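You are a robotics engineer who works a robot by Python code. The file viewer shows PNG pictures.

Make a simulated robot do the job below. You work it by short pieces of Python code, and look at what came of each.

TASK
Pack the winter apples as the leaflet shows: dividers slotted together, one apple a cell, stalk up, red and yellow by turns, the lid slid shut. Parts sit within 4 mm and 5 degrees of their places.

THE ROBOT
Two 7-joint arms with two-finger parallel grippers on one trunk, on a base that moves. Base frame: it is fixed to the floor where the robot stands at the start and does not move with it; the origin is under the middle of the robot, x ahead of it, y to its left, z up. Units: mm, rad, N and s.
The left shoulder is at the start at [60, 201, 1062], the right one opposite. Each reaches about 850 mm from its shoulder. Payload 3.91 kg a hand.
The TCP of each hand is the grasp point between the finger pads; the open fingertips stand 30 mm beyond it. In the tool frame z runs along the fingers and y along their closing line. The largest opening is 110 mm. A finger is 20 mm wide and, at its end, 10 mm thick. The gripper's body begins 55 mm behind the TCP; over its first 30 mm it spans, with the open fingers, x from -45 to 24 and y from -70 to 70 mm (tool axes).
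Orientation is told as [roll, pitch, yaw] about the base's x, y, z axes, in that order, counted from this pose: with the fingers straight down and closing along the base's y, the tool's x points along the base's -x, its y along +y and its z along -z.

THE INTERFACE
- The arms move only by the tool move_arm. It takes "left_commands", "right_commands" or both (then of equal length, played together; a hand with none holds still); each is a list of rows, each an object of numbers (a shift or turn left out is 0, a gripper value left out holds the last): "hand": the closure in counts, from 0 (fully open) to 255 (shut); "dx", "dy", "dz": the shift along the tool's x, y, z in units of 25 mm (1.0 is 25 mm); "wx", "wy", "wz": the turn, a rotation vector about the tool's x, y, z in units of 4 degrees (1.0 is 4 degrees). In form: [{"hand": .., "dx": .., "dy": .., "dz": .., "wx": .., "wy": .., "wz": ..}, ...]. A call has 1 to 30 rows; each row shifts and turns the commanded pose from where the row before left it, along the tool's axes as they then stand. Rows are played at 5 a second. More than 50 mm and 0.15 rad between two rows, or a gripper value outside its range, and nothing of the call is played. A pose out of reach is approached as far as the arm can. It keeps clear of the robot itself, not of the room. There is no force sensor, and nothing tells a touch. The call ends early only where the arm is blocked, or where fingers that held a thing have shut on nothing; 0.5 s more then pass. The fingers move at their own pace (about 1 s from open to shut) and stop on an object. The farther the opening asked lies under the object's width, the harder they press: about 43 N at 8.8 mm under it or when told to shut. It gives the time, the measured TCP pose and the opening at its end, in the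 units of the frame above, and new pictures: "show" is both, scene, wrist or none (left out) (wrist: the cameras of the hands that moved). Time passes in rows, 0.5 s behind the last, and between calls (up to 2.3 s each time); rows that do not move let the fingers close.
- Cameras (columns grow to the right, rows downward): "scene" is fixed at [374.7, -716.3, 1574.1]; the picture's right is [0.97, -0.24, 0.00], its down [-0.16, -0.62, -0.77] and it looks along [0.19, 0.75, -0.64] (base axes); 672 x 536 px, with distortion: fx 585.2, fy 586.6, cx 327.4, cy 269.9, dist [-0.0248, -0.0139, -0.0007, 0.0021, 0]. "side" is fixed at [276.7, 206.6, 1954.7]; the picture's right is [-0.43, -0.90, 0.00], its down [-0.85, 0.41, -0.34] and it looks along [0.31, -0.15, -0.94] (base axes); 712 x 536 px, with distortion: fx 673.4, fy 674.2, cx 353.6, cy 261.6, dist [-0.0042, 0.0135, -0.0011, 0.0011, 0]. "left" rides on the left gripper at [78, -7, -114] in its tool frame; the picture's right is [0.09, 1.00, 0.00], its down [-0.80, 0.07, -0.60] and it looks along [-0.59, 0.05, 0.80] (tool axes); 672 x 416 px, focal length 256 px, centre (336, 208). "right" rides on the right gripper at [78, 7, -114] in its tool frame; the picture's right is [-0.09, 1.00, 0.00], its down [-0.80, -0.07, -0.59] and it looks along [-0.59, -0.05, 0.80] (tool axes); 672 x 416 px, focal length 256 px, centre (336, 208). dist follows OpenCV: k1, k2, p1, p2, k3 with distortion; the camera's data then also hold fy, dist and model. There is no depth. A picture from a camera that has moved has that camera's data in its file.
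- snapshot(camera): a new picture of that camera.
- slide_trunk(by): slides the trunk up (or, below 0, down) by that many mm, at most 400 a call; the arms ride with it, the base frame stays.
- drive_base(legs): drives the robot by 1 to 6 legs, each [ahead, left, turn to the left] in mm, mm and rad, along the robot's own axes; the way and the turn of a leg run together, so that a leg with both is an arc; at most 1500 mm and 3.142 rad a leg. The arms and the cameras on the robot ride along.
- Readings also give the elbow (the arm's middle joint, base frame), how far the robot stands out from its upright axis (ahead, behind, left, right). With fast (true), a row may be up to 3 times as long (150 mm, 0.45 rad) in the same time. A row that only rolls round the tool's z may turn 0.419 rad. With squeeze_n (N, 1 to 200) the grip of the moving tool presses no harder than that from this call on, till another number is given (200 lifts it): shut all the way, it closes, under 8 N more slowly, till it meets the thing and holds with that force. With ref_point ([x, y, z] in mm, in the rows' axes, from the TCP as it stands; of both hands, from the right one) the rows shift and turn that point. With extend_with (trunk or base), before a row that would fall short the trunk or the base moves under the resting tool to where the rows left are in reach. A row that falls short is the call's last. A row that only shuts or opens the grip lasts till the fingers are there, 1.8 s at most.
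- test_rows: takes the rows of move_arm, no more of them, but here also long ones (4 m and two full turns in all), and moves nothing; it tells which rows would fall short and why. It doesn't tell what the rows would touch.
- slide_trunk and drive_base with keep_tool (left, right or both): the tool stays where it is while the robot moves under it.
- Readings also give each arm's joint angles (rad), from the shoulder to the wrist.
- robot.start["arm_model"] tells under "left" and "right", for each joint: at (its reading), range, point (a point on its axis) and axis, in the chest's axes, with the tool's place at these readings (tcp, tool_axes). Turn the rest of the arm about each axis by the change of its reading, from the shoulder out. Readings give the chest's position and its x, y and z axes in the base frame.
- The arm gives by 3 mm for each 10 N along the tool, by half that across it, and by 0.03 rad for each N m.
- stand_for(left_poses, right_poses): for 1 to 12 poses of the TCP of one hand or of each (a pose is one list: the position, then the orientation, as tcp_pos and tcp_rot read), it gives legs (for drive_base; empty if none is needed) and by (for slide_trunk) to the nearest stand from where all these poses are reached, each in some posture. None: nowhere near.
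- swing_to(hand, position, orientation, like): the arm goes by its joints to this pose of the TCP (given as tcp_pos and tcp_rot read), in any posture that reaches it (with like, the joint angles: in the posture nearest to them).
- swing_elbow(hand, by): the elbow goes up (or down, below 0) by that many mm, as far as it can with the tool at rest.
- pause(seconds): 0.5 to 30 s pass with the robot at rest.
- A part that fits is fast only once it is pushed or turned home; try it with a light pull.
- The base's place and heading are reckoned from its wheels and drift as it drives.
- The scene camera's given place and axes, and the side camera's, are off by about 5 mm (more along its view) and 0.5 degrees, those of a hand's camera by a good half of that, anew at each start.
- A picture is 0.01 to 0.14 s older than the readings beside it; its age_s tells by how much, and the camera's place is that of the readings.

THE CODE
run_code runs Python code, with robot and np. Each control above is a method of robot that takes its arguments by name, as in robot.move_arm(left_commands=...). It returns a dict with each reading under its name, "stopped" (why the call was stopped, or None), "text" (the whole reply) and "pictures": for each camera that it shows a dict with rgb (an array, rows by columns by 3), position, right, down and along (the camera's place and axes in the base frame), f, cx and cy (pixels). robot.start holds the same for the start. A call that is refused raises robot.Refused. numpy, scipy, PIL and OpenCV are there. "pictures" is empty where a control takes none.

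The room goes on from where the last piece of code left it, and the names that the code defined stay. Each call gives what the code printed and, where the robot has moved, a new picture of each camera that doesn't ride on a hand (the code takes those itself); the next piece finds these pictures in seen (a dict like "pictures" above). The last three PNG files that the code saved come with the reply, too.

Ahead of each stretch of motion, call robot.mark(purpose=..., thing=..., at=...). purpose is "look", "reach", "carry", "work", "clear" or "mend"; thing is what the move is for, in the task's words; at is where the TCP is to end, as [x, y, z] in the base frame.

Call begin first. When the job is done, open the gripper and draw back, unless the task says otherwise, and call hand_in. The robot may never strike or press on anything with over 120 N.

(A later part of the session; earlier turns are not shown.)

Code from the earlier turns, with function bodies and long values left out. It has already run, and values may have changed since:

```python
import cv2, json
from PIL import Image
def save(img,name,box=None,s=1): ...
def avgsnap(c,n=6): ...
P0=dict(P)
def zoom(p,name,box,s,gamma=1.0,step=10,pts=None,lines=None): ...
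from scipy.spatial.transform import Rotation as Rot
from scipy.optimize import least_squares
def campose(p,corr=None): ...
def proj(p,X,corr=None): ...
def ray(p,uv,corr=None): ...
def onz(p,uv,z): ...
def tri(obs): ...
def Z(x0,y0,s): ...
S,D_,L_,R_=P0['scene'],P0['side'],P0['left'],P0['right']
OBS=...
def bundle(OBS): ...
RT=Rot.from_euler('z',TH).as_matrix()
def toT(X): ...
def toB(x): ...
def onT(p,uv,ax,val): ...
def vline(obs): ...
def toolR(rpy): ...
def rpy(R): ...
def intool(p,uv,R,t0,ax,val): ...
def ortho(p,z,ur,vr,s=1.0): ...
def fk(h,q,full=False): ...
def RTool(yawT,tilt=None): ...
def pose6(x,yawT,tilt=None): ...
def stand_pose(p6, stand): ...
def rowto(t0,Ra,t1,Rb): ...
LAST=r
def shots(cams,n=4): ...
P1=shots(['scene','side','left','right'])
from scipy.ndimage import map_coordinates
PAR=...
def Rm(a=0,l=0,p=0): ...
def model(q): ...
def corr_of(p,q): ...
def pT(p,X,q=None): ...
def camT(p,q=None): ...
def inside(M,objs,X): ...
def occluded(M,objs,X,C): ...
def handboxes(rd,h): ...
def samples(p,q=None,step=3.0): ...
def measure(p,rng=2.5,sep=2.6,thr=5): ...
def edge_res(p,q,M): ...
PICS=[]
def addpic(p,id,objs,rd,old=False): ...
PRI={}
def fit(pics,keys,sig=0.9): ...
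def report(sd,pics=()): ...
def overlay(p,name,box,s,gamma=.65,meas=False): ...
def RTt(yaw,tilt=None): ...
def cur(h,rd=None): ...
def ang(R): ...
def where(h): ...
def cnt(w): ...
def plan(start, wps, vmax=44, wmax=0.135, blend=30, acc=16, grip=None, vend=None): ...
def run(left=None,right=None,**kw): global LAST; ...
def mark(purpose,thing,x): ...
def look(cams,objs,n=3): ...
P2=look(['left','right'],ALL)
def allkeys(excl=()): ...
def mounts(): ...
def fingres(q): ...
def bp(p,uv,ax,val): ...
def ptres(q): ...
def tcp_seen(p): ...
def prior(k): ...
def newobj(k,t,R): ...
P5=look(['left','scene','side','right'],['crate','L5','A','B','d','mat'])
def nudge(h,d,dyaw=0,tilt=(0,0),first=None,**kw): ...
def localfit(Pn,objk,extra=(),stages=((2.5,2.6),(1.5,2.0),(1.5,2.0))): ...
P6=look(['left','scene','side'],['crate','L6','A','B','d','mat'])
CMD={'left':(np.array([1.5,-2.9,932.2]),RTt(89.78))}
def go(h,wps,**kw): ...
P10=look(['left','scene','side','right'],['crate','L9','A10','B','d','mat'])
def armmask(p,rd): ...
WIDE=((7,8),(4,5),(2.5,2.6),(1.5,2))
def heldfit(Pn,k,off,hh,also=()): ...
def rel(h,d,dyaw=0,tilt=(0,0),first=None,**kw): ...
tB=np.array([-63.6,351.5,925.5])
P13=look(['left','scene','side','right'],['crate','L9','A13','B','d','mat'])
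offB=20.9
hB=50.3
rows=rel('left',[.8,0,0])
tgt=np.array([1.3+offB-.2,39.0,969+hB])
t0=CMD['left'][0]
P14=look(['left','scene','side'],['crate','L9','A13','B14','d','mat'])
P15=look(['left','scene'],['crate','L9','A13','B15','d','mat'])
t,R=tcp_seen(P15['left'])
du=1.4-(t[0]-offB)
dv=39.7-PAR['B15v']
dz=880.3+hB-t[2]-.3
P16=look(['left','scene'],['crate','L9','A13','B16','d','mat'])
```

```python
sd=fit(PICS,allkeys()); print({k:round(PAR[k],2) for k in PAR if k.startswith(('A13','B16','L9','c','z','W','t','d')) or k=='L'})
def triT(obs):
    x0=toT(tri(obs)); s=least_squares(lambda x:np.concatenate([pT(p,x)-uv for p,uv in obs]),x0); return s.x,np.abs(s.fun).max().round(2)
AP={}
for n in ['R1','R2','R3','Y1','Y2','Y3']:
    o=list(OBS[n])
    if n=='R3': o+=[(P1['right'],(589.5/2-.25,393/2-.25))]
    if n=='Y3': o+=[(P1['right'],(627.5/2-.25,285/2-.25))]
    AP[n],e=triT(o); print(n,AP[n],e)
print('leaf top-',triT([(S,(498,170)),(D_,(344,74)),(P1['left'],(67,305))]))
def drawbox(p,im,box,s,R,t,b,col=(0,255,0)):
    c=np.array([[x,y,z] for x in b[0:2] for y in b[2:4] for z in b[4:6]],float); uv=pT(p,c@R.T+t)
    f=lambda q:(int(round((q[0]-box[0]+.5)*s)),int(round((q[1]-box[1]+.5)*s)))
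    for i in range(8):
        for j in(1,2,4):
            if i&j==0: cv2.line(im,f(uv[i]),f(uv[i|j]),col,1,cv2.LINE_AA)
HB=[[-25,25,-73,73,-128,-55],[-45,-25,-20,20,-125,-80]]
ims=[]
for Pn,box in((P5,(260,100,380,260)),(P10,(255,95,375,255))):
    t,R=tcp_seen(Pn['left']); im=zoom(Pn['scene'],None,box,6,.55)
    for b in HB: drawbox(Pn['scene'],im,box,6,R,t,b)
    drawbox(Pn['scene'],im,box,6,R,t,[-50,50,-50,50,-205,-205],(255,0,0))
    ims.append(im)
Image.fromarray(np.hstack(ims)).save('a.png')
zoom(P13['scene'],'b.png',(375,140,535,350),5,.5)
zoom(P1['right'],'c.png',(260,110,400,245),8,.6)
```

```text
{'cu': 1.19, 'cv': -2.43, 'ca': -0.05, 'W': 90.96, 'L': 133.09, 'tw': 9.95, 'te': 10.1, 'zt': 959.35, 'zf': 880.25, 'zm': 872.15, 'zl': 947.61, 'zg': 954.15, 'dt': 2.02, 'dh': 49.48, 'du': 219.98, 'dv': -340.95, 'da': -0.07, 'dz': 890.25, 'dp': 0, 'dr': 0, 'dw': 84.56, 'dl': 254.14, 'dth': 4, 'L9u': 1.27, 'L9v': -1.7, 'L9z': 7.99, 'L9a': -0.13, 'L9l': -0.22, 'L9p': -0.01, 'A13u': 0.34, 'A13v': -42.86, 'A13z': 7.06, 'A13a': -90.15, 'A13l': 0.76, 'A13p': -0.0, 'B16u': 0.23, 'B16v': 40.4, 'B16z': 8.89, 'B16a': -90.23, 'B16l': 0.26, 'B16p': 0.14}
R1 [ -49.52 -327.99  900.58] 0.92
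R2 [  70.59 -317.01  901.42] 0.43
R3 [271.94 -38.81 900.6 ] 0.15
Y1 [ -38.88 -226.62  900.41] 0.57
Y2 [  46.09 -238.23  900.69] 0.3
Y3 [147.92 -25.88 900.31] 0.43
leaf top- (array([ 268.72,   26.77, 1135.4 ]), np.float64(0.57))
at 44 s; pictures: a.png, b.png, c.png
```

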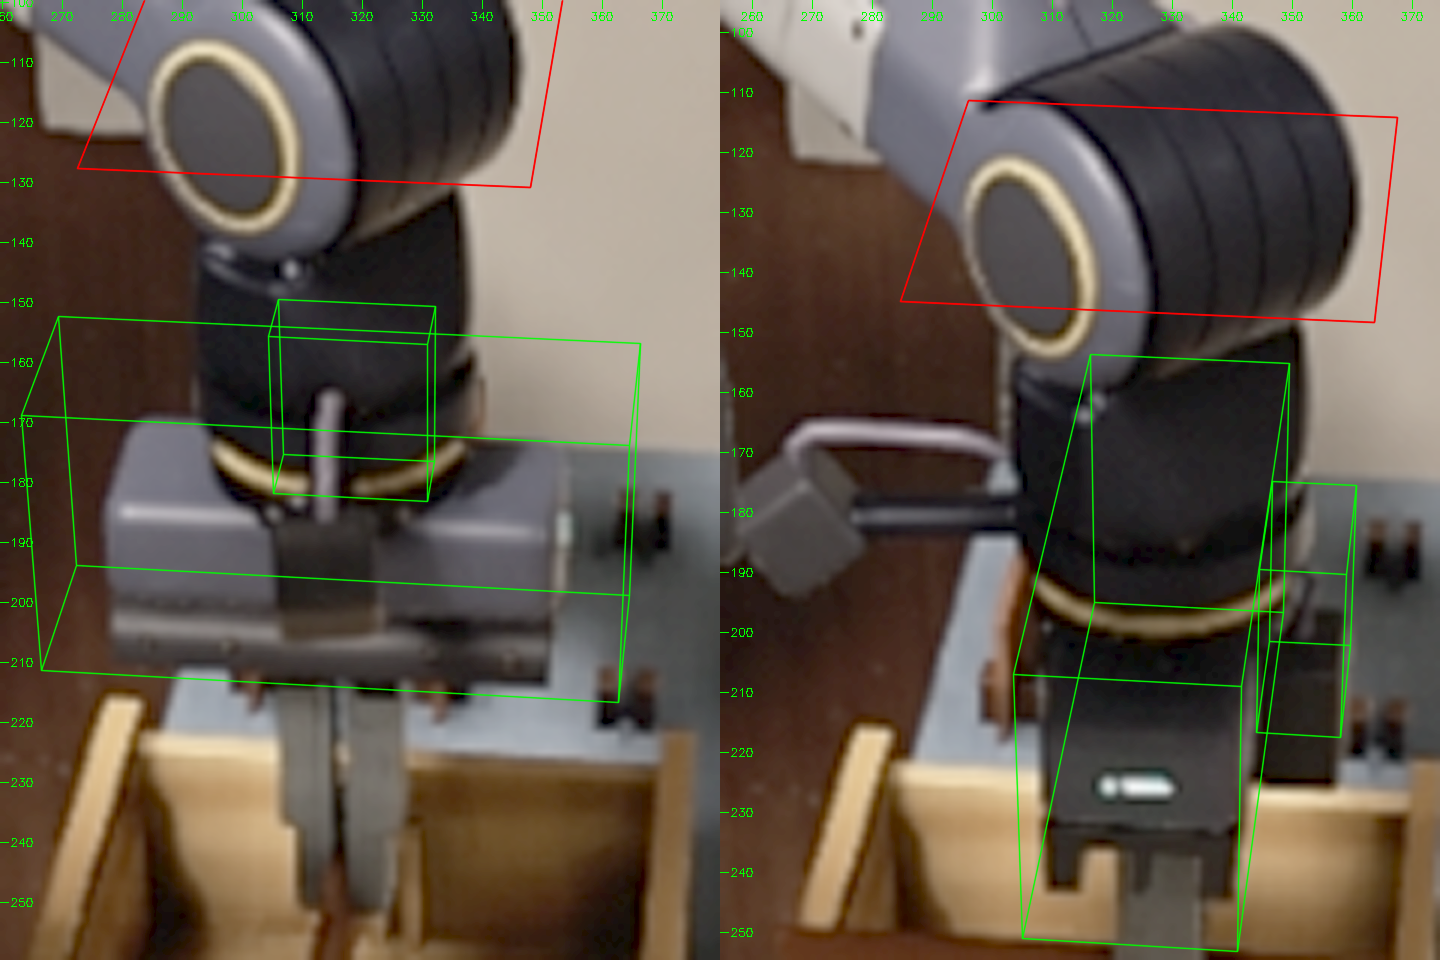

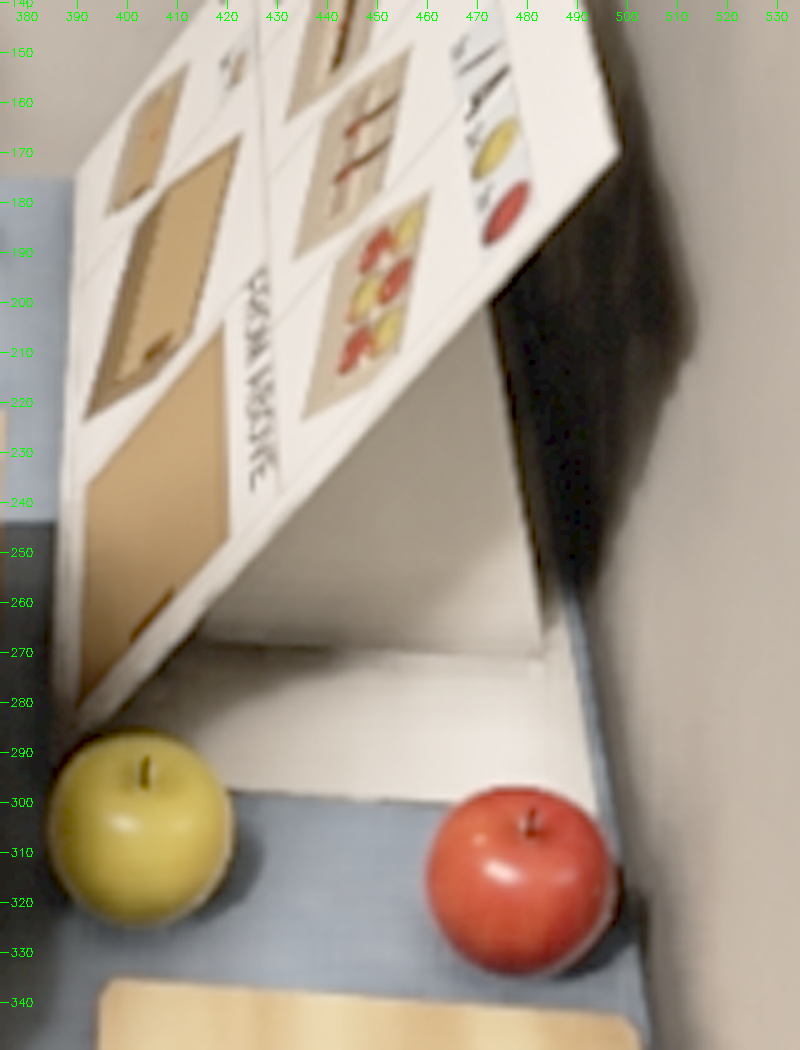

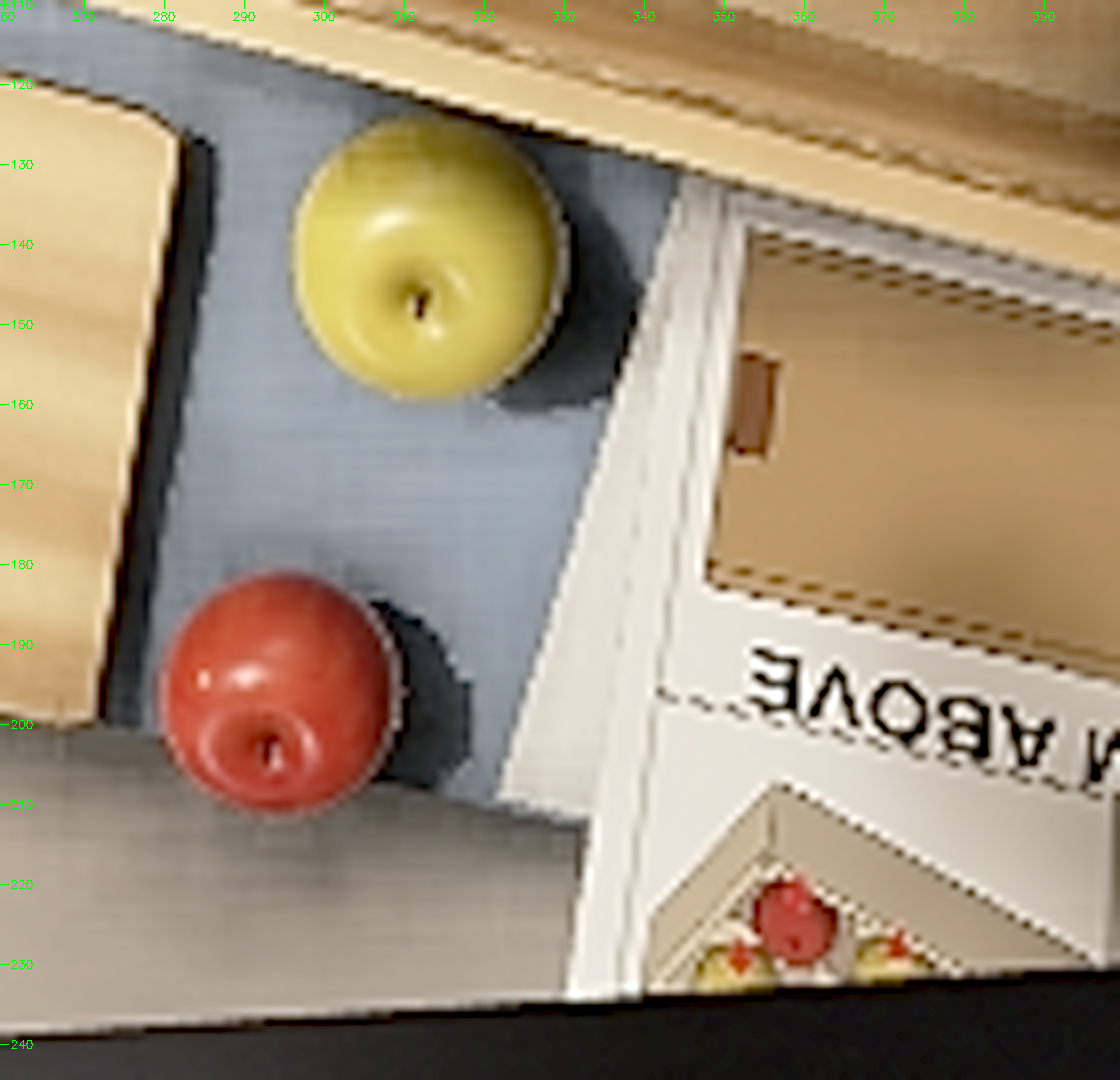

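```python
HC=np.array([30.5,30.,1.5,0,-2.])   # support function of an apple about its foot, polynomial in m_z
def handboxes(rd,h):
    R=RT.T@toolR(rd[h+'_tcp_rot']); t=toT(rd[h+'_tcp_pos']); o=rd[h+'_opening']/2
    return (R,t,np.array([[-12.5,12.5,o-2,o+18,-60,33],[-12.5,12.5,-o-18,-o+2,-60,33],[-26,26.5,-62,62,-105,-53],[-48,0,-25,25,-105,-60],[-40,40,-40,40,-170,-105],[-50,50,-50,50,-255,-170]]))
def contour(p,c,rng=3.,occ=(),others=(),n=90,thr=6):
    Rc,C=camT(p)
    if p.get('old'): C=(C-[PAR['ox'],PAR['oy'],0])@Rm(PAR['oa']); Rc=Rm(PAR['oa']).T@Rc
    c=np.array(c,float); d=c+[0,0,30]-C; D=np.linalg.norm(d); d/=D; e1=np.cross(d,[.3,.2,1]); e1/=np.linalg.norm(e1); e2=np.cross(d,e1)
    ph=np.linspace(0,2*np.pi,n,endpoint=False); E=np.cos(ph)[:,None]*e1+np.sin(ph)[:,None]*e2; al=np.full(n,np.arcsin(30.5/D))
    for _ in range(3):
        m=E*np.cos(al)[:,None]-d*np.sin(al)[:,None]; al+=(np.polyval(HC[::-1],m[:,2])-m@(C-c))/D
    pt=lambda a,E=E:C+(d*np.cos(a)[:,None]+E*np.sin(a)[:,None])*D*np.cos(a)[:,None]
    X=pt(al); uv=pT(p,X); dv=(pT(p,pt(al+1e-3))-uv)/1e-3; sc=np.linalg.norm(dv,axis=1); N=dv/sc[:,None]
    M=model(PAR); o=list(occ)
    for h in('left','right'): M['h'+h]=handboxes(p['rd'],h); o.append('h'+h)
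    ok=~occluded(M,o,X,C)&~occluded(M,o,pt(al+2/sc),C)&~inside(M,o,X)
    for oc in others:
        w=np.array(oc)+[0,0,30]-C
        if np.linalg.norm(w)<D+60 and np.linalg.norm(np.array(oc)-c)>20:
            r_=(X-C)/np.linalg.norm(X-C,axis=1,keepdims=True); ok&=np.linalg.norm(np.cross(r_,w),axis=1)>36
    H,Wd=p['rgb'].shape[:2]; ok&=(uv[:,0]>rng+2)&(uv[:,0]<Wd-rng-3)&(uv[:,1]>rng+2)&(uv[:,1]<H-rng-3)
    s=np.arange(-rng-1,rng+1.01,.25); T=np.stack([-N[:,1],N[:,0]],1); a=np.array([-.7,0,.7])
    Pn=uv[:,None,None]+N[:,None,None]*s[None,:,None,None]+T[:,None,None]*a[None,None,:,None]; img=p['rgb'].astype(float)
    pr=np.stack([map_coordinates(img[...,k],[Pn[...,1],Pn[...,0]],order=3,mode='nearest').mean(2) for k in range(3)],2)
    g=np.linalg.norm(pr[:,8:]-pr[:,:-8],axis=2)/2/1.73; s2=s[4:-4]; j=g.argmax(1); ok&=(g.max(1)>thr)&(j>0)&(j<len(s2)-1)
    if 'mask' in p: ok&=np.array([not any(cv2.pointPolygonTest(np.float32(mk),tuple(map(float,q)),False)>=0 for mk in p['mask']) for q in uv])
    a2=al+s2[j]/sc; m=E*np.cos(a2)[:,None]-d*np.sin(a2)[:,None]
    return m[ok],(m@C)[ok],(D/sc)[ok],(uv+N*s2[j][:,None])[ok],uv
def rls(A,b,s,pri=None):
    w=1/s**2; x=np.zeros(A.shape[1]); Pm=np.diag(pri if pri is not None else np.full(A.shape[1],1e-4))
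    for i in range(15):
        H=A.T@(A*w[:,None])+Pm; x=np.linalg.solve(H,A.T@(w*b)); r=(A@x-b)/s; w=1/s**2/(1+(r/.6)**2)
    return x,np.sqrt(np.diag(np.linalg.inv(H))),np.median(np.abs(r))
AF={n:np.array([AP[n][0],AP[n][1],PAR['zm']]) for n in AP}; names=list(AF)
use=[P0['scene'],P0['side'],P0['left'],P0['right'],P1['left'],P1['right'],P2['right'],P5['left'],P6['left'],P10['left'],P13['scene'],P13['side'],P13['right']]
for it in range(3):
    A=[];b=[];s=[]
    for p in use:
        for i,n in enumerate(names):
            Rc,C=camT(p)
            if (AF[n]-C)@Rc[:,2]<60: continue
            m,mc,px,_,_=contour(p,AF[n],2.5,['crate','d'],list(AF.values()),n=60)
            a=np.zeros((len(m),18+5)); a[:,3*i:3*i+2]=m[:,:2]; a[:,3*i+2]=1+m[:,2]; a[:,18:]=m[:,2:]**np.arange(5)
            A.append(a); b.append(mc-m@AF[n]-np.polyval(HC[::-1],m[:,2])); s.append(px)
    x,sd_,md=rls(np.vstack(A),np.concatenate(b),np.concatenate(s),np.r_[[1e-4,1e-4,4]*6,[1e-4]*5])
    for i,n in enumerate(names): AF[n][:2]+=x[3*i:3*i+2]
    HC=HC+x[18:]
print(md,HC,x[2:18:3]); print(AF)
for mz in(-.9,-.7,-.5,-.3,0,.3,.5,.7,.9):
    h=np.polyval(HC[::-1],mz); dh=np.polyval(np.polyder(HC[::-1]),mz); c_=np.sqrt(1-mz*mz); print(mz,'r',round(h*c_-dh*c_*mz,1),'z',round(h*mz+dh*c_*c_,1))
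def fingerpts(op):
    return np.array([[x,s*(op/2+th),z] for x in(-10,10) for s in(-1,1) for th,zs in((10,np.arange(3,29,2.)),(15,np.arange(-55,3.1,2.))) for z in zs])
def cellclear(t,R,i,j,op):
    X=fingerpts(op)@R.T+t; q=PAR; wi=q['W']-q['tw']; li=q['L']-q['te']; zd=930
    ul,uh=[((q['cu']-wi,q['zt']),(q['L9u']-2,zd)),((q['L9u']+2,zd),(q['cu']+wi,q['zt']))][i]
    vl,vh=[((q['cv']-li,q['zt']),(VA-2,zd)),((VA+2,zd),(VB-2,zd)),((VB+2,zd),(q['cv']+li,q['zl']))][j]
    return np.array([(X[X[:,2]<ul[1],0]-ul[0]).min(),(uh[0]-X[X[:,2]<uh[1],0]).min(),(X[X[:,2]<vl[1],1]-vl[0]).min(),(vh[0]-X[X[:,2]<vh[1],1]).min()])
VA,VB=-42.8,40.3
def nominal(i,j): return np.array([PAR['cu']+(-41.5,41.5)[i],PAR['cv']+83.2*(j-1),881.])
GH=54.5
def tcp_for(foot,R): return np.array(foot)+[0,0,31]-R[:,2]*(GH-31)
def Rtilt(yaw,tau): return RTt(yaw)@Rot.from_euler('y',-tau,degrees=True).as_matrix()
print(Rtilt(0,10)[:,2])
def bestcell(i,j,tau=0,y0=45):
    best=None
    for yaw in np.arange(y0-8,y0+8.1,1):
        R=Rtilt(yaw,tau)
        for du in np.arange(-2.5,2.6,.25):
            for dv in np.arange(-2.5,2.6,.25):
                c=cellclear(tcp_for(nominal(i,j)+[du,dv,0],R),R,i,j,63.5); sc=min(c.min(),1.5)-.15*np.hypot(du,dv)
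                if best is None or sc>best[0]: best=(sc,yaw,du,dv,c)
    return best[1:]
CELL={}
for i in(0,1):
    for j in(0,1,2): CELL[i,j]=bestcell(i,j,9 if (i,j)==(1,2) else 0); print(i,j,nominal(i,j),CELL[i,j])
```

```text
0.2716707422938323 [30.3  28.71  5.31 -1.45 -4.36] [-0.02 -0.1  -0.2   0.07  0.11  0.13]
{'R1': array([ -49.26, -327.26,  872.15]), 'R2': array([  70.69, -316.62,  872.15]), 'R3': array([271.46, -37.55, 872.15]), 'Y1': array([ -38.82, -226.75,  872.15]), 'Y2': array([  45.8 , -238.01,  872.15]), 'Y3': array([146.84, -26.14, 872.15])}
-0.9 r 14.2 z -0.9
-0.7 r 21.3 z 4.2
-0.5 r 25.5 z 9.8
-0.3 r 28.5 z 16.7
0 r 30.3 z 28.7
0.3 r 28.6 z 40.0
0.5 r 26.1 z 45.8
0.7 r 22.7 z 50.3
0.9 r 16.0 z 55.1
[ 0.17 -0.   -0.98]
0 0 [-40.31 -85.63 881.  ] (np.float64(44.0), np.float64(1.75), np.float64(2.25), array([1.59, 1.64, 1.46, 1.6 ]))
0 1 [-40.31  -2.43 881.  ] (np.float64(42.0), np.float64(0.75), np.float64(1.0), array([1.55, 3.46, 1.65, 2.01]))
0 2 [-40.31  80.77 881.  ] (np.float64(46.0), np.float64(1.75), np.float64(-0.75), array([0.68, 0.85, 1.52, 0.86]))
1 0 [ 42.69 -85.63 881.  ] (np.float64(44.0), np.float64(-1.75), np.float64(2.25), array([1.47, 1.59, 1.46, 1.6 ]))
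1 1 [ 42.69  -2.43 881.  ] (np.float64(42.0), np.float64(-0.75), np.float64(1.0), array([3.3 , 1.55, 1.65, 2.01]))
1 2 [ 42.69  80.77 881.  ] (np.float64(45.0), np.float64(0.25), np.float64(1.0), array([1.12, 1.49, 0.92, 1.01]))
at 44 s; pictures: none, as the robot has not moved
```

```python
GH=53.
t,R=tcp_seen(P13['right']); CMD['right']=(np.array([-65.7,-280.4,1214.6]),RTt(19.95))
def test_seq(lw,rw):
    n=max(len(lw),len(rw)); o={}
    for h,w in(('left',lw),('right',rw)):
        ps=[CMD[h]]
        for i in range(n): ps.append((np.array(w[i][0],float),w[i][1]) if i<len(w) and w[i] is not None else ps[-1])
        if w: o[h+'_commands']=[rowto(*ps[i],*ps[i+1]) for i in range(n)]
    return robot.test_rows(**o)['text']
t0=CMD['left'][0]
for park in [([-200,330,1130],RTt(0)),([-210,310,1090],RTt(0)),([-230,380,1130],RTt(0))]:
    lw=[(t0+[0,0,100],RTt(0)),park]
    print(park[0])
    print(test_seq(lw,[None,([-49,-327,925],RTt(45)),([-49,-327,1040],RTt(45)),([-39,-83,1040],RTt(45)),([-39,-83,934],RTt(45)),([-39,80,1040],RTt(45)),([-39,80,934],RTt(45)),([150,-30,1040],RTt(45)),([268,-39,925],Rtilt(28,9)),([240,-50,1040],Rtilt(28,9)),([42,80,1040],Rtilt(45,9)),([42,80,934],Rtilt(45,9))]))
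    print(test_seq(lw,[None,([220,-329,923],RTt(0)),([215,-329,1030],RTt(0)),([120,-100,1030],RTt(45)),([90,100,1030],RTt(100)),([1,385,1030],RTt(180)),([1,385,985],RTt(180)),([1,120,985],RTt(180)),([1,120,1080],RTt(180))]))
```

```text
[-200, 330, 1130]
every row is in reach
every row is in reach
[-210, 310, 1090]
every row is in reach
every row is in reach
[-230, 380, 1130]
every row is in reach
every row is in reach
at 44 s; pictures: scene, side
```

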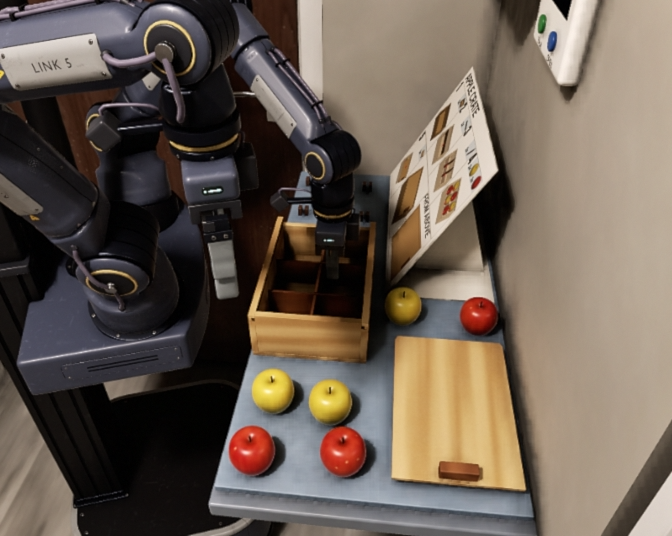

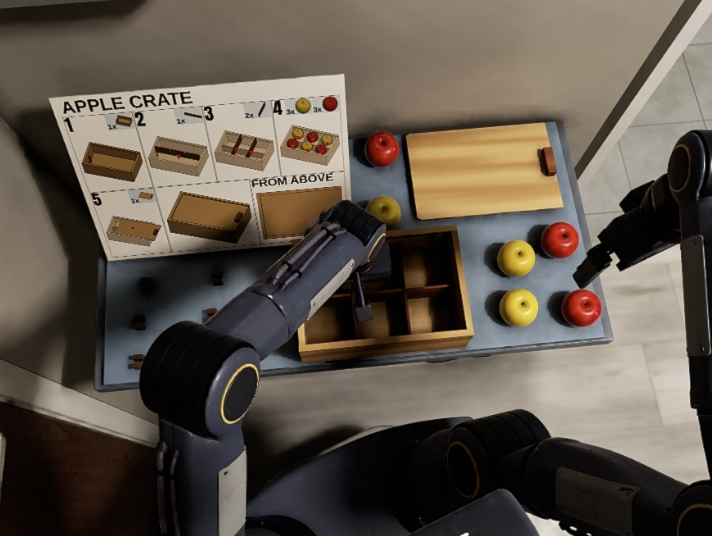

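```python
park=([-180,295,1105],Rtilt(0,14))
t0=CMD['left'][0]; lw=[(t0+[0,0,110],RTt(0)),park]
txt=test_seq(lw,[None,([220,-329,923],RTt(0)),([215,-329,1030],RTt(0)),([120,-100,1030],RTt(45)),([90,100,1030],RTt(100)),([1,385,1030],RTt(180)),([1,385,985],RTt(180)),([1,120,985],RTt(180)),([1,120,1080],RTt(180))]); print(txt)
assert txt.startswith('every')
mark('clear','second cross divider',park[0])
run([dict(hand=cnt(24))])
Rg=RTt(43); tg=tcp_for(AF['R1'],Rg)
rl=go('left',lw,blend=45)
rr=go('right',[(tg+[0,0,110],Rg),(tg+[0,0,50],Rg)],grip=76,vend=10)
mark('reach','red apple',tg)
run(rl,rr)
for s in 'uvzalp': PAR['B17'+s]=PAR['B16'+s]
PRI.update(B17p=(0,.05),B17l=(0,1.))
IN=['crate','L9','A13','B17','d','mat']
P17=look(['left','right','scene','side'],IN)
for p in P17.values(): p['mask']=armmask(p,p['rd'])
localfit(P17,['B17'],stages=WIDE)
def applefit(pics,c0,free_z=False,occ=('crate',),others=(),rngs=(8,4,2.5)):
    c=np.array(c0,float)
    for rng in rngs:
        A=[];b=[];s=[]
        for p in pics:
            m,mc,px,uvm,_=contour(p,c,rng if p['cam'] in('left','right') else min(rng,2.5),occ,others); p['uvm']=uvm
            A.append(m); b.append(mc-m@c-np.polyval(HC[::-1],m[:,2])); s.append(np.maximum(px,.6))
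        x,sd_,md=rls(np.vstack(A),np.concatenate(b),np.concatenate(s),np.array([1e-3,1e-3,1e-3 if free_z else 1e6])); c+=x
    return c,sd_,md,sum(map(len,b))
def appleview(p,c,name,box,s,gamma=.7):
    im=overlay(p,None,box,s,gamma)
    for cc in np.atleast_2d(c):
        for u,v in contour(p,cc)[4]: cv2.circle(im,(int(round((u-box[0]+.5)*s-.5)),int(round((v-box[1]+.5)*s-.5))),1,(0,255,0),-1)
    if name: Image.fromarray(im).save(name)
    return im
for n in ['R1','Y1','Y2','R2']: print(n,AF[n],applefit([P17['right']],AF[n],others=list(AF.values())),applefit([P17['right']],AF[n],True,others=list(AF.values()))[0])
appleview(P17['right'],[AF[n] for n in ['R1','Y1','Y2','R2']],'a.png',(60,0,640,260),2.7); overlay(P17['left'],'b.png',(0,0,672,280),2.3); overlay(P17['side'],'c.png',(280,220,490,380),6,.5)
```

```text
every row is in reach
left [ 22.38  39.76 931.4 ] [ 0.17 -0.06 -0.15] open 24.2 q [-0.787, 0.998, 0.047, 1.421, -0.333, 1.009, 0.682] elbow [-182.  206. 1304.] stopped None
["left joints allow a turn about the tool's z of: [4.189, -3.142]"]
left [-179.69  296.28 1105.4 ] [  0.27 -13.98  -0.02] open 24.2 q [-0.599, -0.22, -0.061, 2.159, -0.393, 1.164, 0.295] elbow [-525.  379. 1359.] stopped None
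right [ -51.02 -326.69  975.1 ] [ 0.08 -0.   43.11] open 75.9 q [0.131, -0.106, -0.798, 2.086, -0.368, 0.876, -1.14] elbow [-274. -237. 1382.] stopped None
["left joints allow a turn about the tool's z of: [3.491, -2.793]", "right joints allow a turn about the tool's z of: [4.189, -2.618]"]
B17u=0.04±1.40  B17v=40.53±0.66  B17z=8.14±0.78  B17a=-90.06±0.45  B17l=-0.15±0.99  B17p=-0.00±0.05
[('p16le', 491, 0.23), ('p16ri', 71, 0.09), ('p16sc', 700, 0.09), ('p16si', 863, 0.12)]
left seen [-179.18  297.37 1103.98] [  0.26 -13.97  -0.15]
right seen [ -50.48 -327.02  974.19] [ 0.05 -0.13 43.14]
R1 [ -49.26 -327.26  872.15] (array([ -49.31, -327.3 ,  872.15]), array([0.13, 0.12, 0.  ]), np.float64(0.24797372154732727), 90) [ -49.33 -327.32  872.24]
Y1 [ -38.82 -226.75  872.15] (array([ -39.77, -227.02,  872.15]), array([0.93, 0.4 , 0.  ]), np.float64(0.03285011342231447), 15) [ -45.31 -235.48  886.63]
numpy/_core/fromnumeric.py:3860: RuntimeWarning: Mean of empty slice.
  return _methods._mean(a, axis=axis, dtype=dtype,
numpy/_core/_methods.py:144: RuntimeWarning: invalid value encountered in scalar divide
  ret = ret.dtype.type(ret / rcount)
Y2 [  45.8  -238.01  872.15] (array([  45.8 , -238.01,  872.15]), array([31.62, 31.62,  0.  ]), np.float64(nan), 0) [  45.8  -238.01  872.15]
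R2 [  70.69 -316.62  872.15] (array([  66.52, -311.75,  872.15]), array([0.45, 1.84, 0.  ]), np.float64(0.2564083760728982), 10) [  65.55 -312.17  873.64]
at 48 s; pictures: scene, side, a.png, b.png, c.png
```

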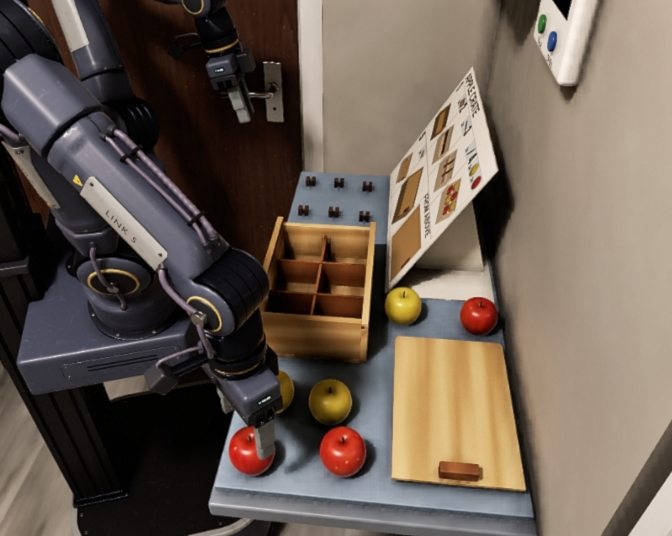

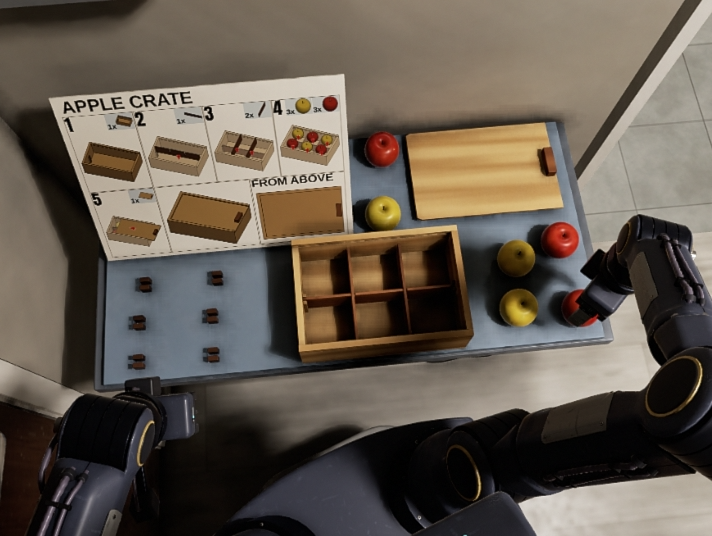

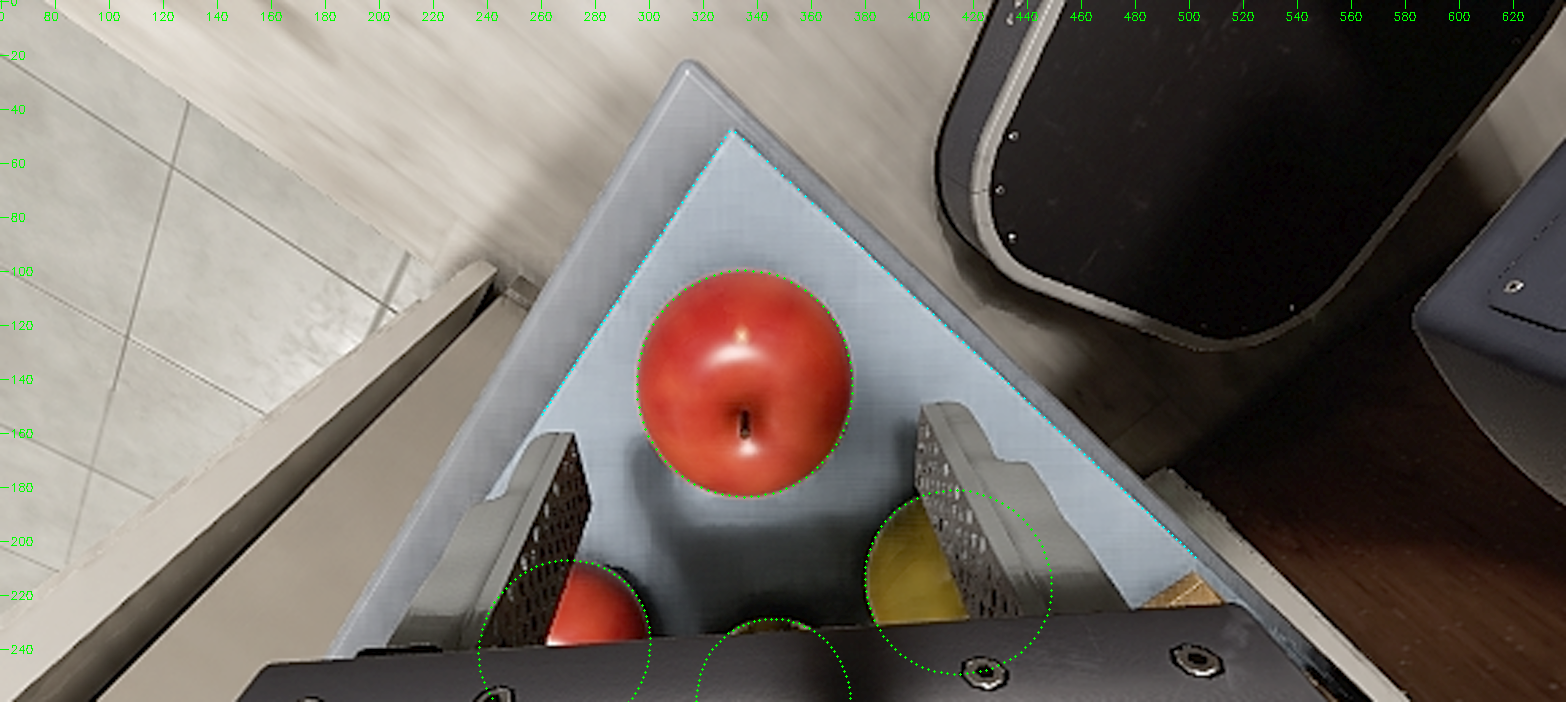

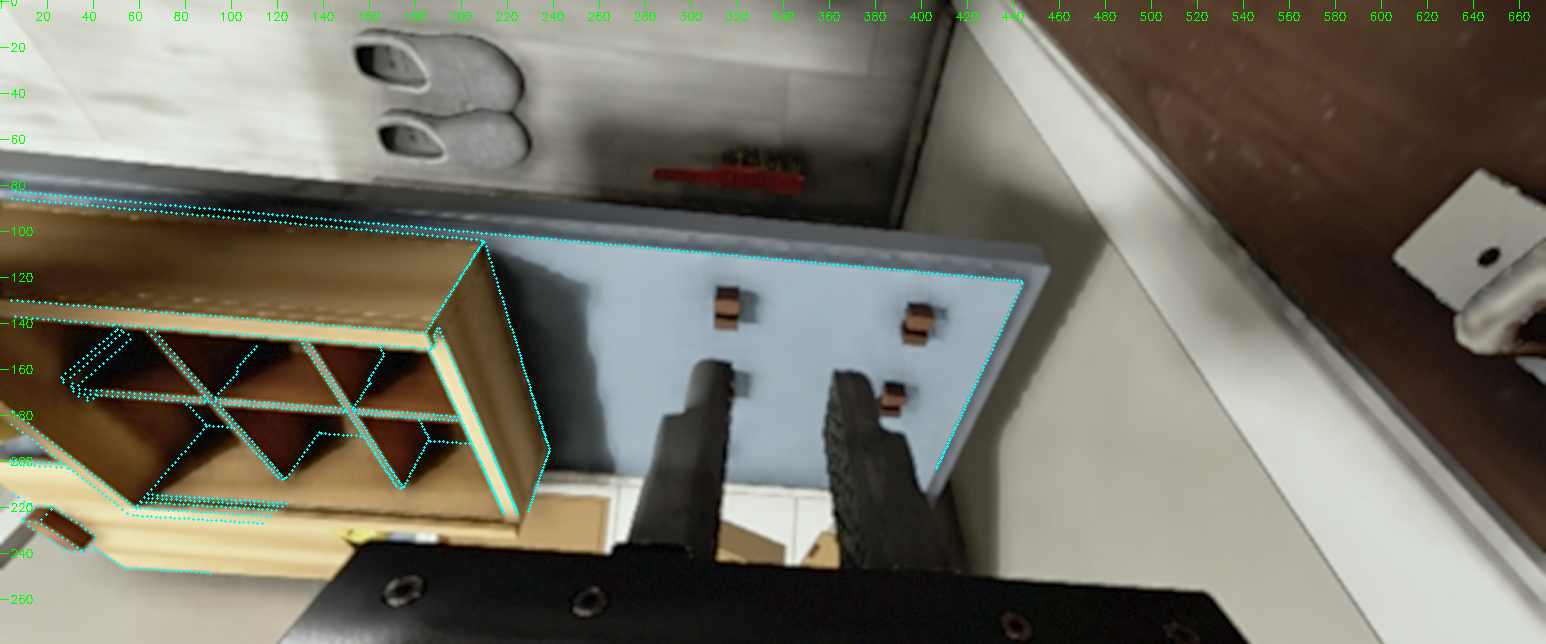

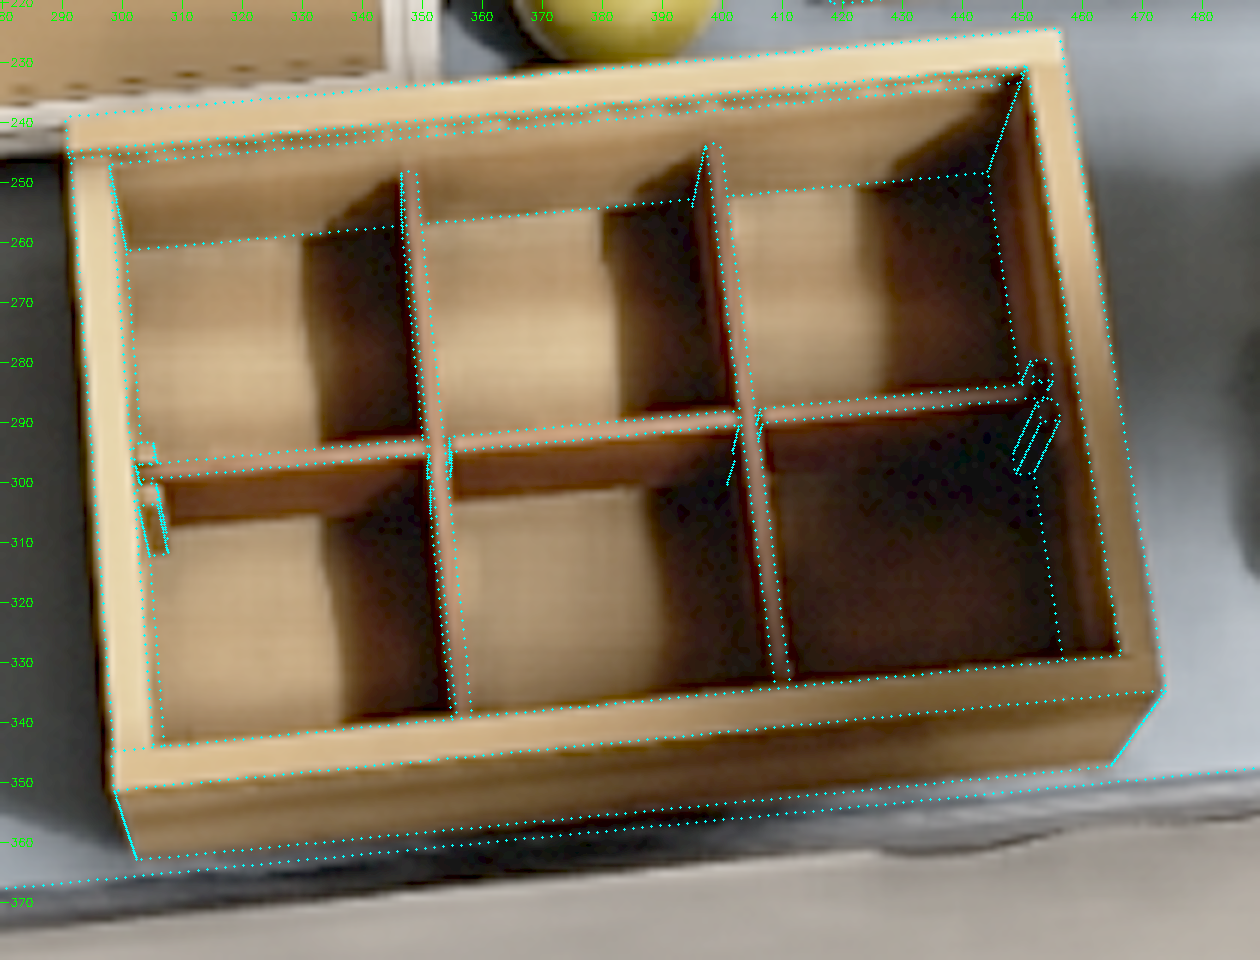

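```python
def apple_offset(p,c0,others=(),occ=('crate',)):
    c,sd_,md,n=applefit([p],c0,True,occ,others); t,R=tcp_seen(p); print('apple',c,sd_,round(float(md),2),n,'foot from tcp',c-t)
    return c,t,R
c,t,R=apple_offset(P17['right'],AF['R1'])
d=tcp_for(c,R)-t; print(d)
run(right=rel('right',d,first=[d[0],d[1],-15],acc=9,vmax=25,blend=5))
Q=look(['right'],IN,2); c,t,R=apple_offset(Q['right'],AF['R1']); d=tcp_for(c,R)-t; print(d,R.T@d)
appleview(Q['right'],c,'a.png',(180,50,500,260),4);
```

```text
apple [ -49.33 -327.32  872.24] [0.19 0.17 0.53] 0.24 90 foot from tcp [   1.15   -0.3  -101.95]
[  1.1   -0.32 -48.95]
right [ -49.63 -326.71  926.1 ] [ 0.04  0.04 43.11] open 75.9 q [0.187, 0.077, -0.869, 2.131, -0.185, 0.665, -1.319] elbow [-214. -224. 1376.] stopped None
["right joints allow a turn about the tool's z of: [5.585, -1.745]"]
apple [ -48.4  -326.66  874.36] [0.17 0.14 0.42] 0.21 70 foot from tcp [  0.36   0.88 -52.31]
[0.31 0.82 0.69] [-0.79  0.39 -0.69]
at 49 s; pictures: scene, side, a.png
```

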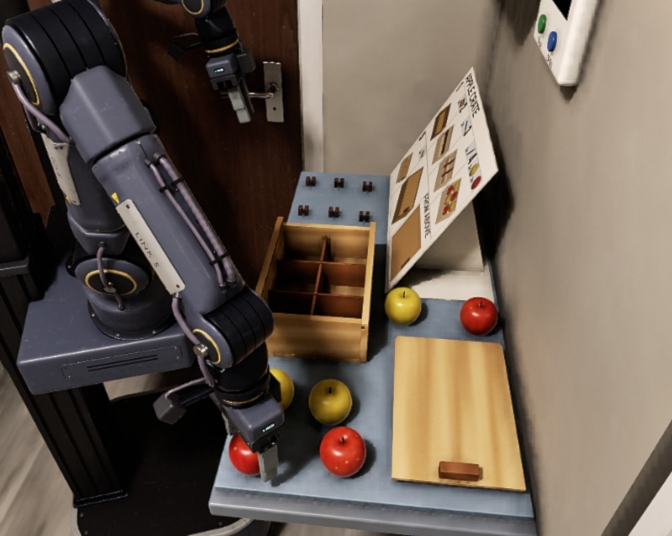

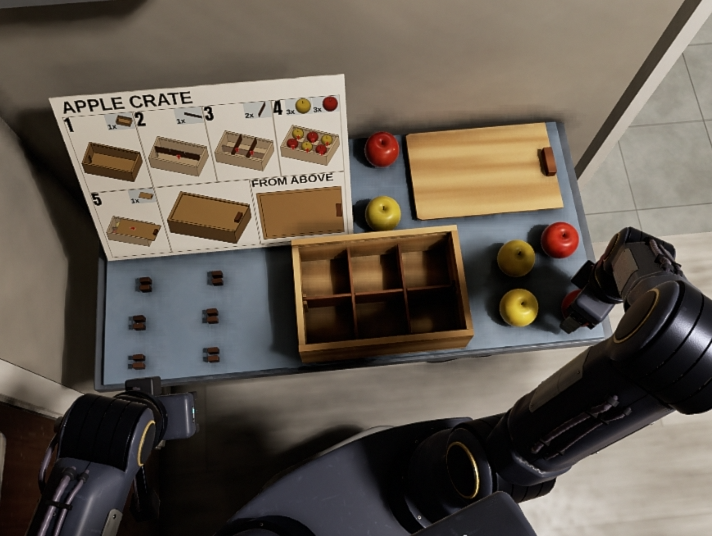

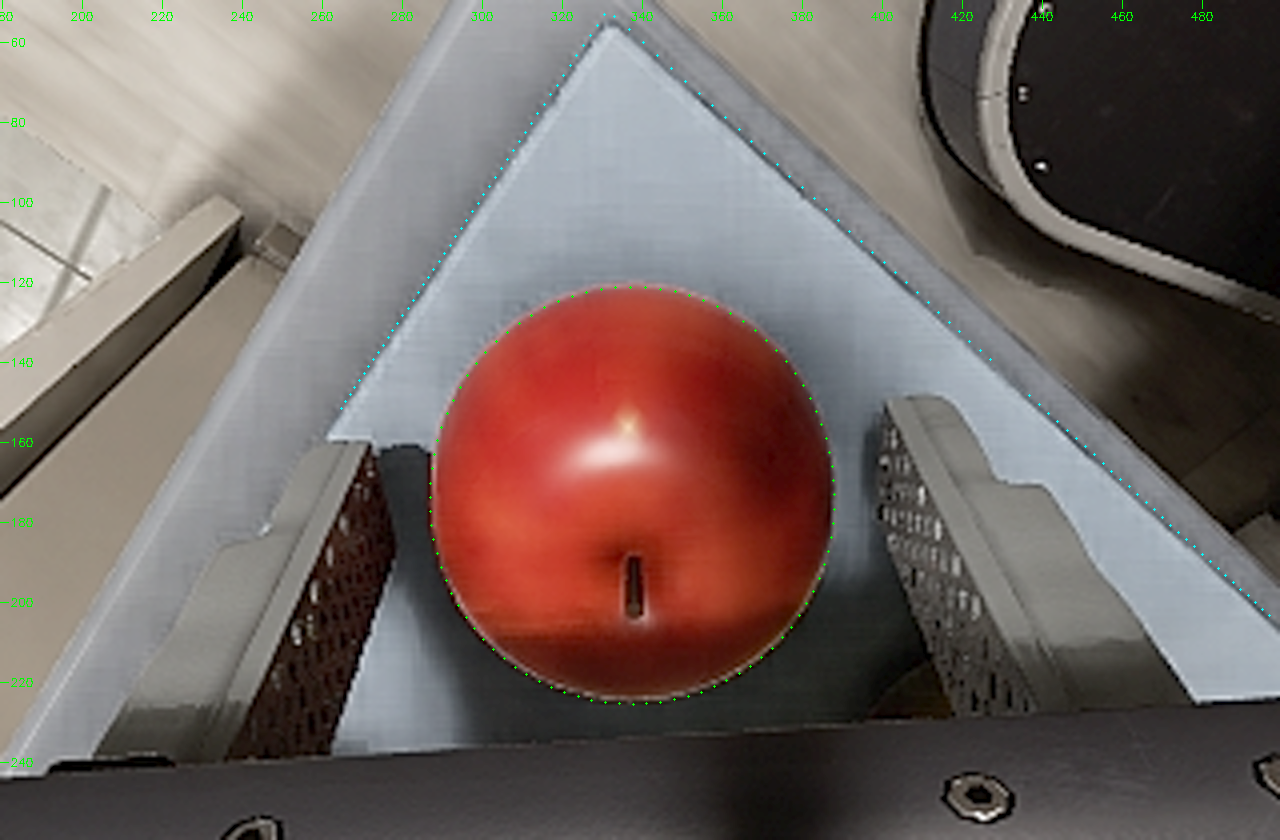

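```python
run(right=[dict(hand=255)],squeeze_n=15)
assert 56<LAST['right_opening']<63
VA,VB=-42.9,40.5
def celltarget(i,j,tau=0):
    yaw,du,dv,c=CELL[i,j]; R=Rtilt(yaw,tau); return tcp_for(nominal(i,j)+[du,dv,0],R),R
tp,Rp=celltarget(0,1); t0,Rg=CMD['right']
mark('carry','red apple',tp)
run(right=go('right',[([t0[0],t0[1],1045],Rg),([tp[0],tp[1],1045],Rp),([tp[0],tp[1],975],Rp)],blend=35,vend=9))
def overcell(cams=('right',)):
    Q=look(list(cams),IN,2); Q['right']['skip']=('mat','d')
    t,R=cur('right'); foot=t+R[:,2]*(GH-31)-[0,0,31]
    for p in Q.values(): p['mask']=armmask(p,p['rd'])+[applemask(p,a) for a in [foot]+list(PLACED.values())]
    localfit(Q,[],stages=WIDE)
    t,R=tcp_seen(Q['right']); mk=Q['right'].pop('mask')
    c,t,R=apple_offset(Q['right'],t+R[:,2]*(GH-31)-[0,0,31],list(PLACED.values()),('crate','L9','A13','B17')); Q['right']['mask']=mk
    return Q,c,t,R
def applemask(p,a):
    Rc,C=camT(p); c=np.array(a)+[0,0,30]; d=(c-C)/np.linalg.norm(c-C); e1=np.cross(d,[0.1,0.2,1]); e1/=np.linalg.norm(e1); e2=np.cross(d,e1)
    if (c-C)@Rc[:,2]<50: return np.float32([[-9,-9],[-8,-9],[-8,-8]])
    return pT(p,[c+35*(np.cos(x)*e1+np.sin(x)*e2) for x in np.linspace(0,6.28,20)])
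PLACED={}
Q,c,t,R=overcell(('right','left','scene'))
print(tp,tp-t,cellclear(np.r_[t[:2],tp[2]],R,0,1,63.5))
appleview(Q['right'],c,'a.png',(60,0,640,260),2.7,.55); appleview(Q['left'],c,'b.png',(0,100,260,260),5,.55);
```

```text
right [ -49.35 -326.61  925.9 ] [ 0.17  0.24 43.11] open 58.9 q [0.188, 0.08, -0.867, 2.128, -0.182, 0.67, -1.321] elbow [-212. -225. 1375.] stopped None
["right joints allow a turn about the tool's z of: [5.585, -1.745]"]
right [-40.34  -0.86 976.  ] [-0.03  0.29 42.14] open 58.4 q [-0.187, 0.185, 0.077, 2.218, -0.456, 0.89, 0.194] elbow [-184. -192. 1377.] stopped None
["right joints allow a turn about the tool's z of: [2.967, -3.316]"]

[('p18ri', 700, 0.2), ('p18le', 349, 0.17), ('p18sc', 713, 0.09)]
left seen [-178.75  297.83 1103.85] [  0.21 -13.96  -0.16]
right seen [-40.43  -1.23 974.87] [ 0.15  0.19 42.11]
apple [-40.49  -1.14 922.51] [0.23 0.19 0.57] 0.44 51 foot from tcp [ -0.07   0.09 -52.36]
[-39.56  -1.43 934.  ] [  0.86  -0.21 -40.87] [0.62 4.3  2.01 1.98]
at 55 s; pictures: scene, side, a.png, b.png
```

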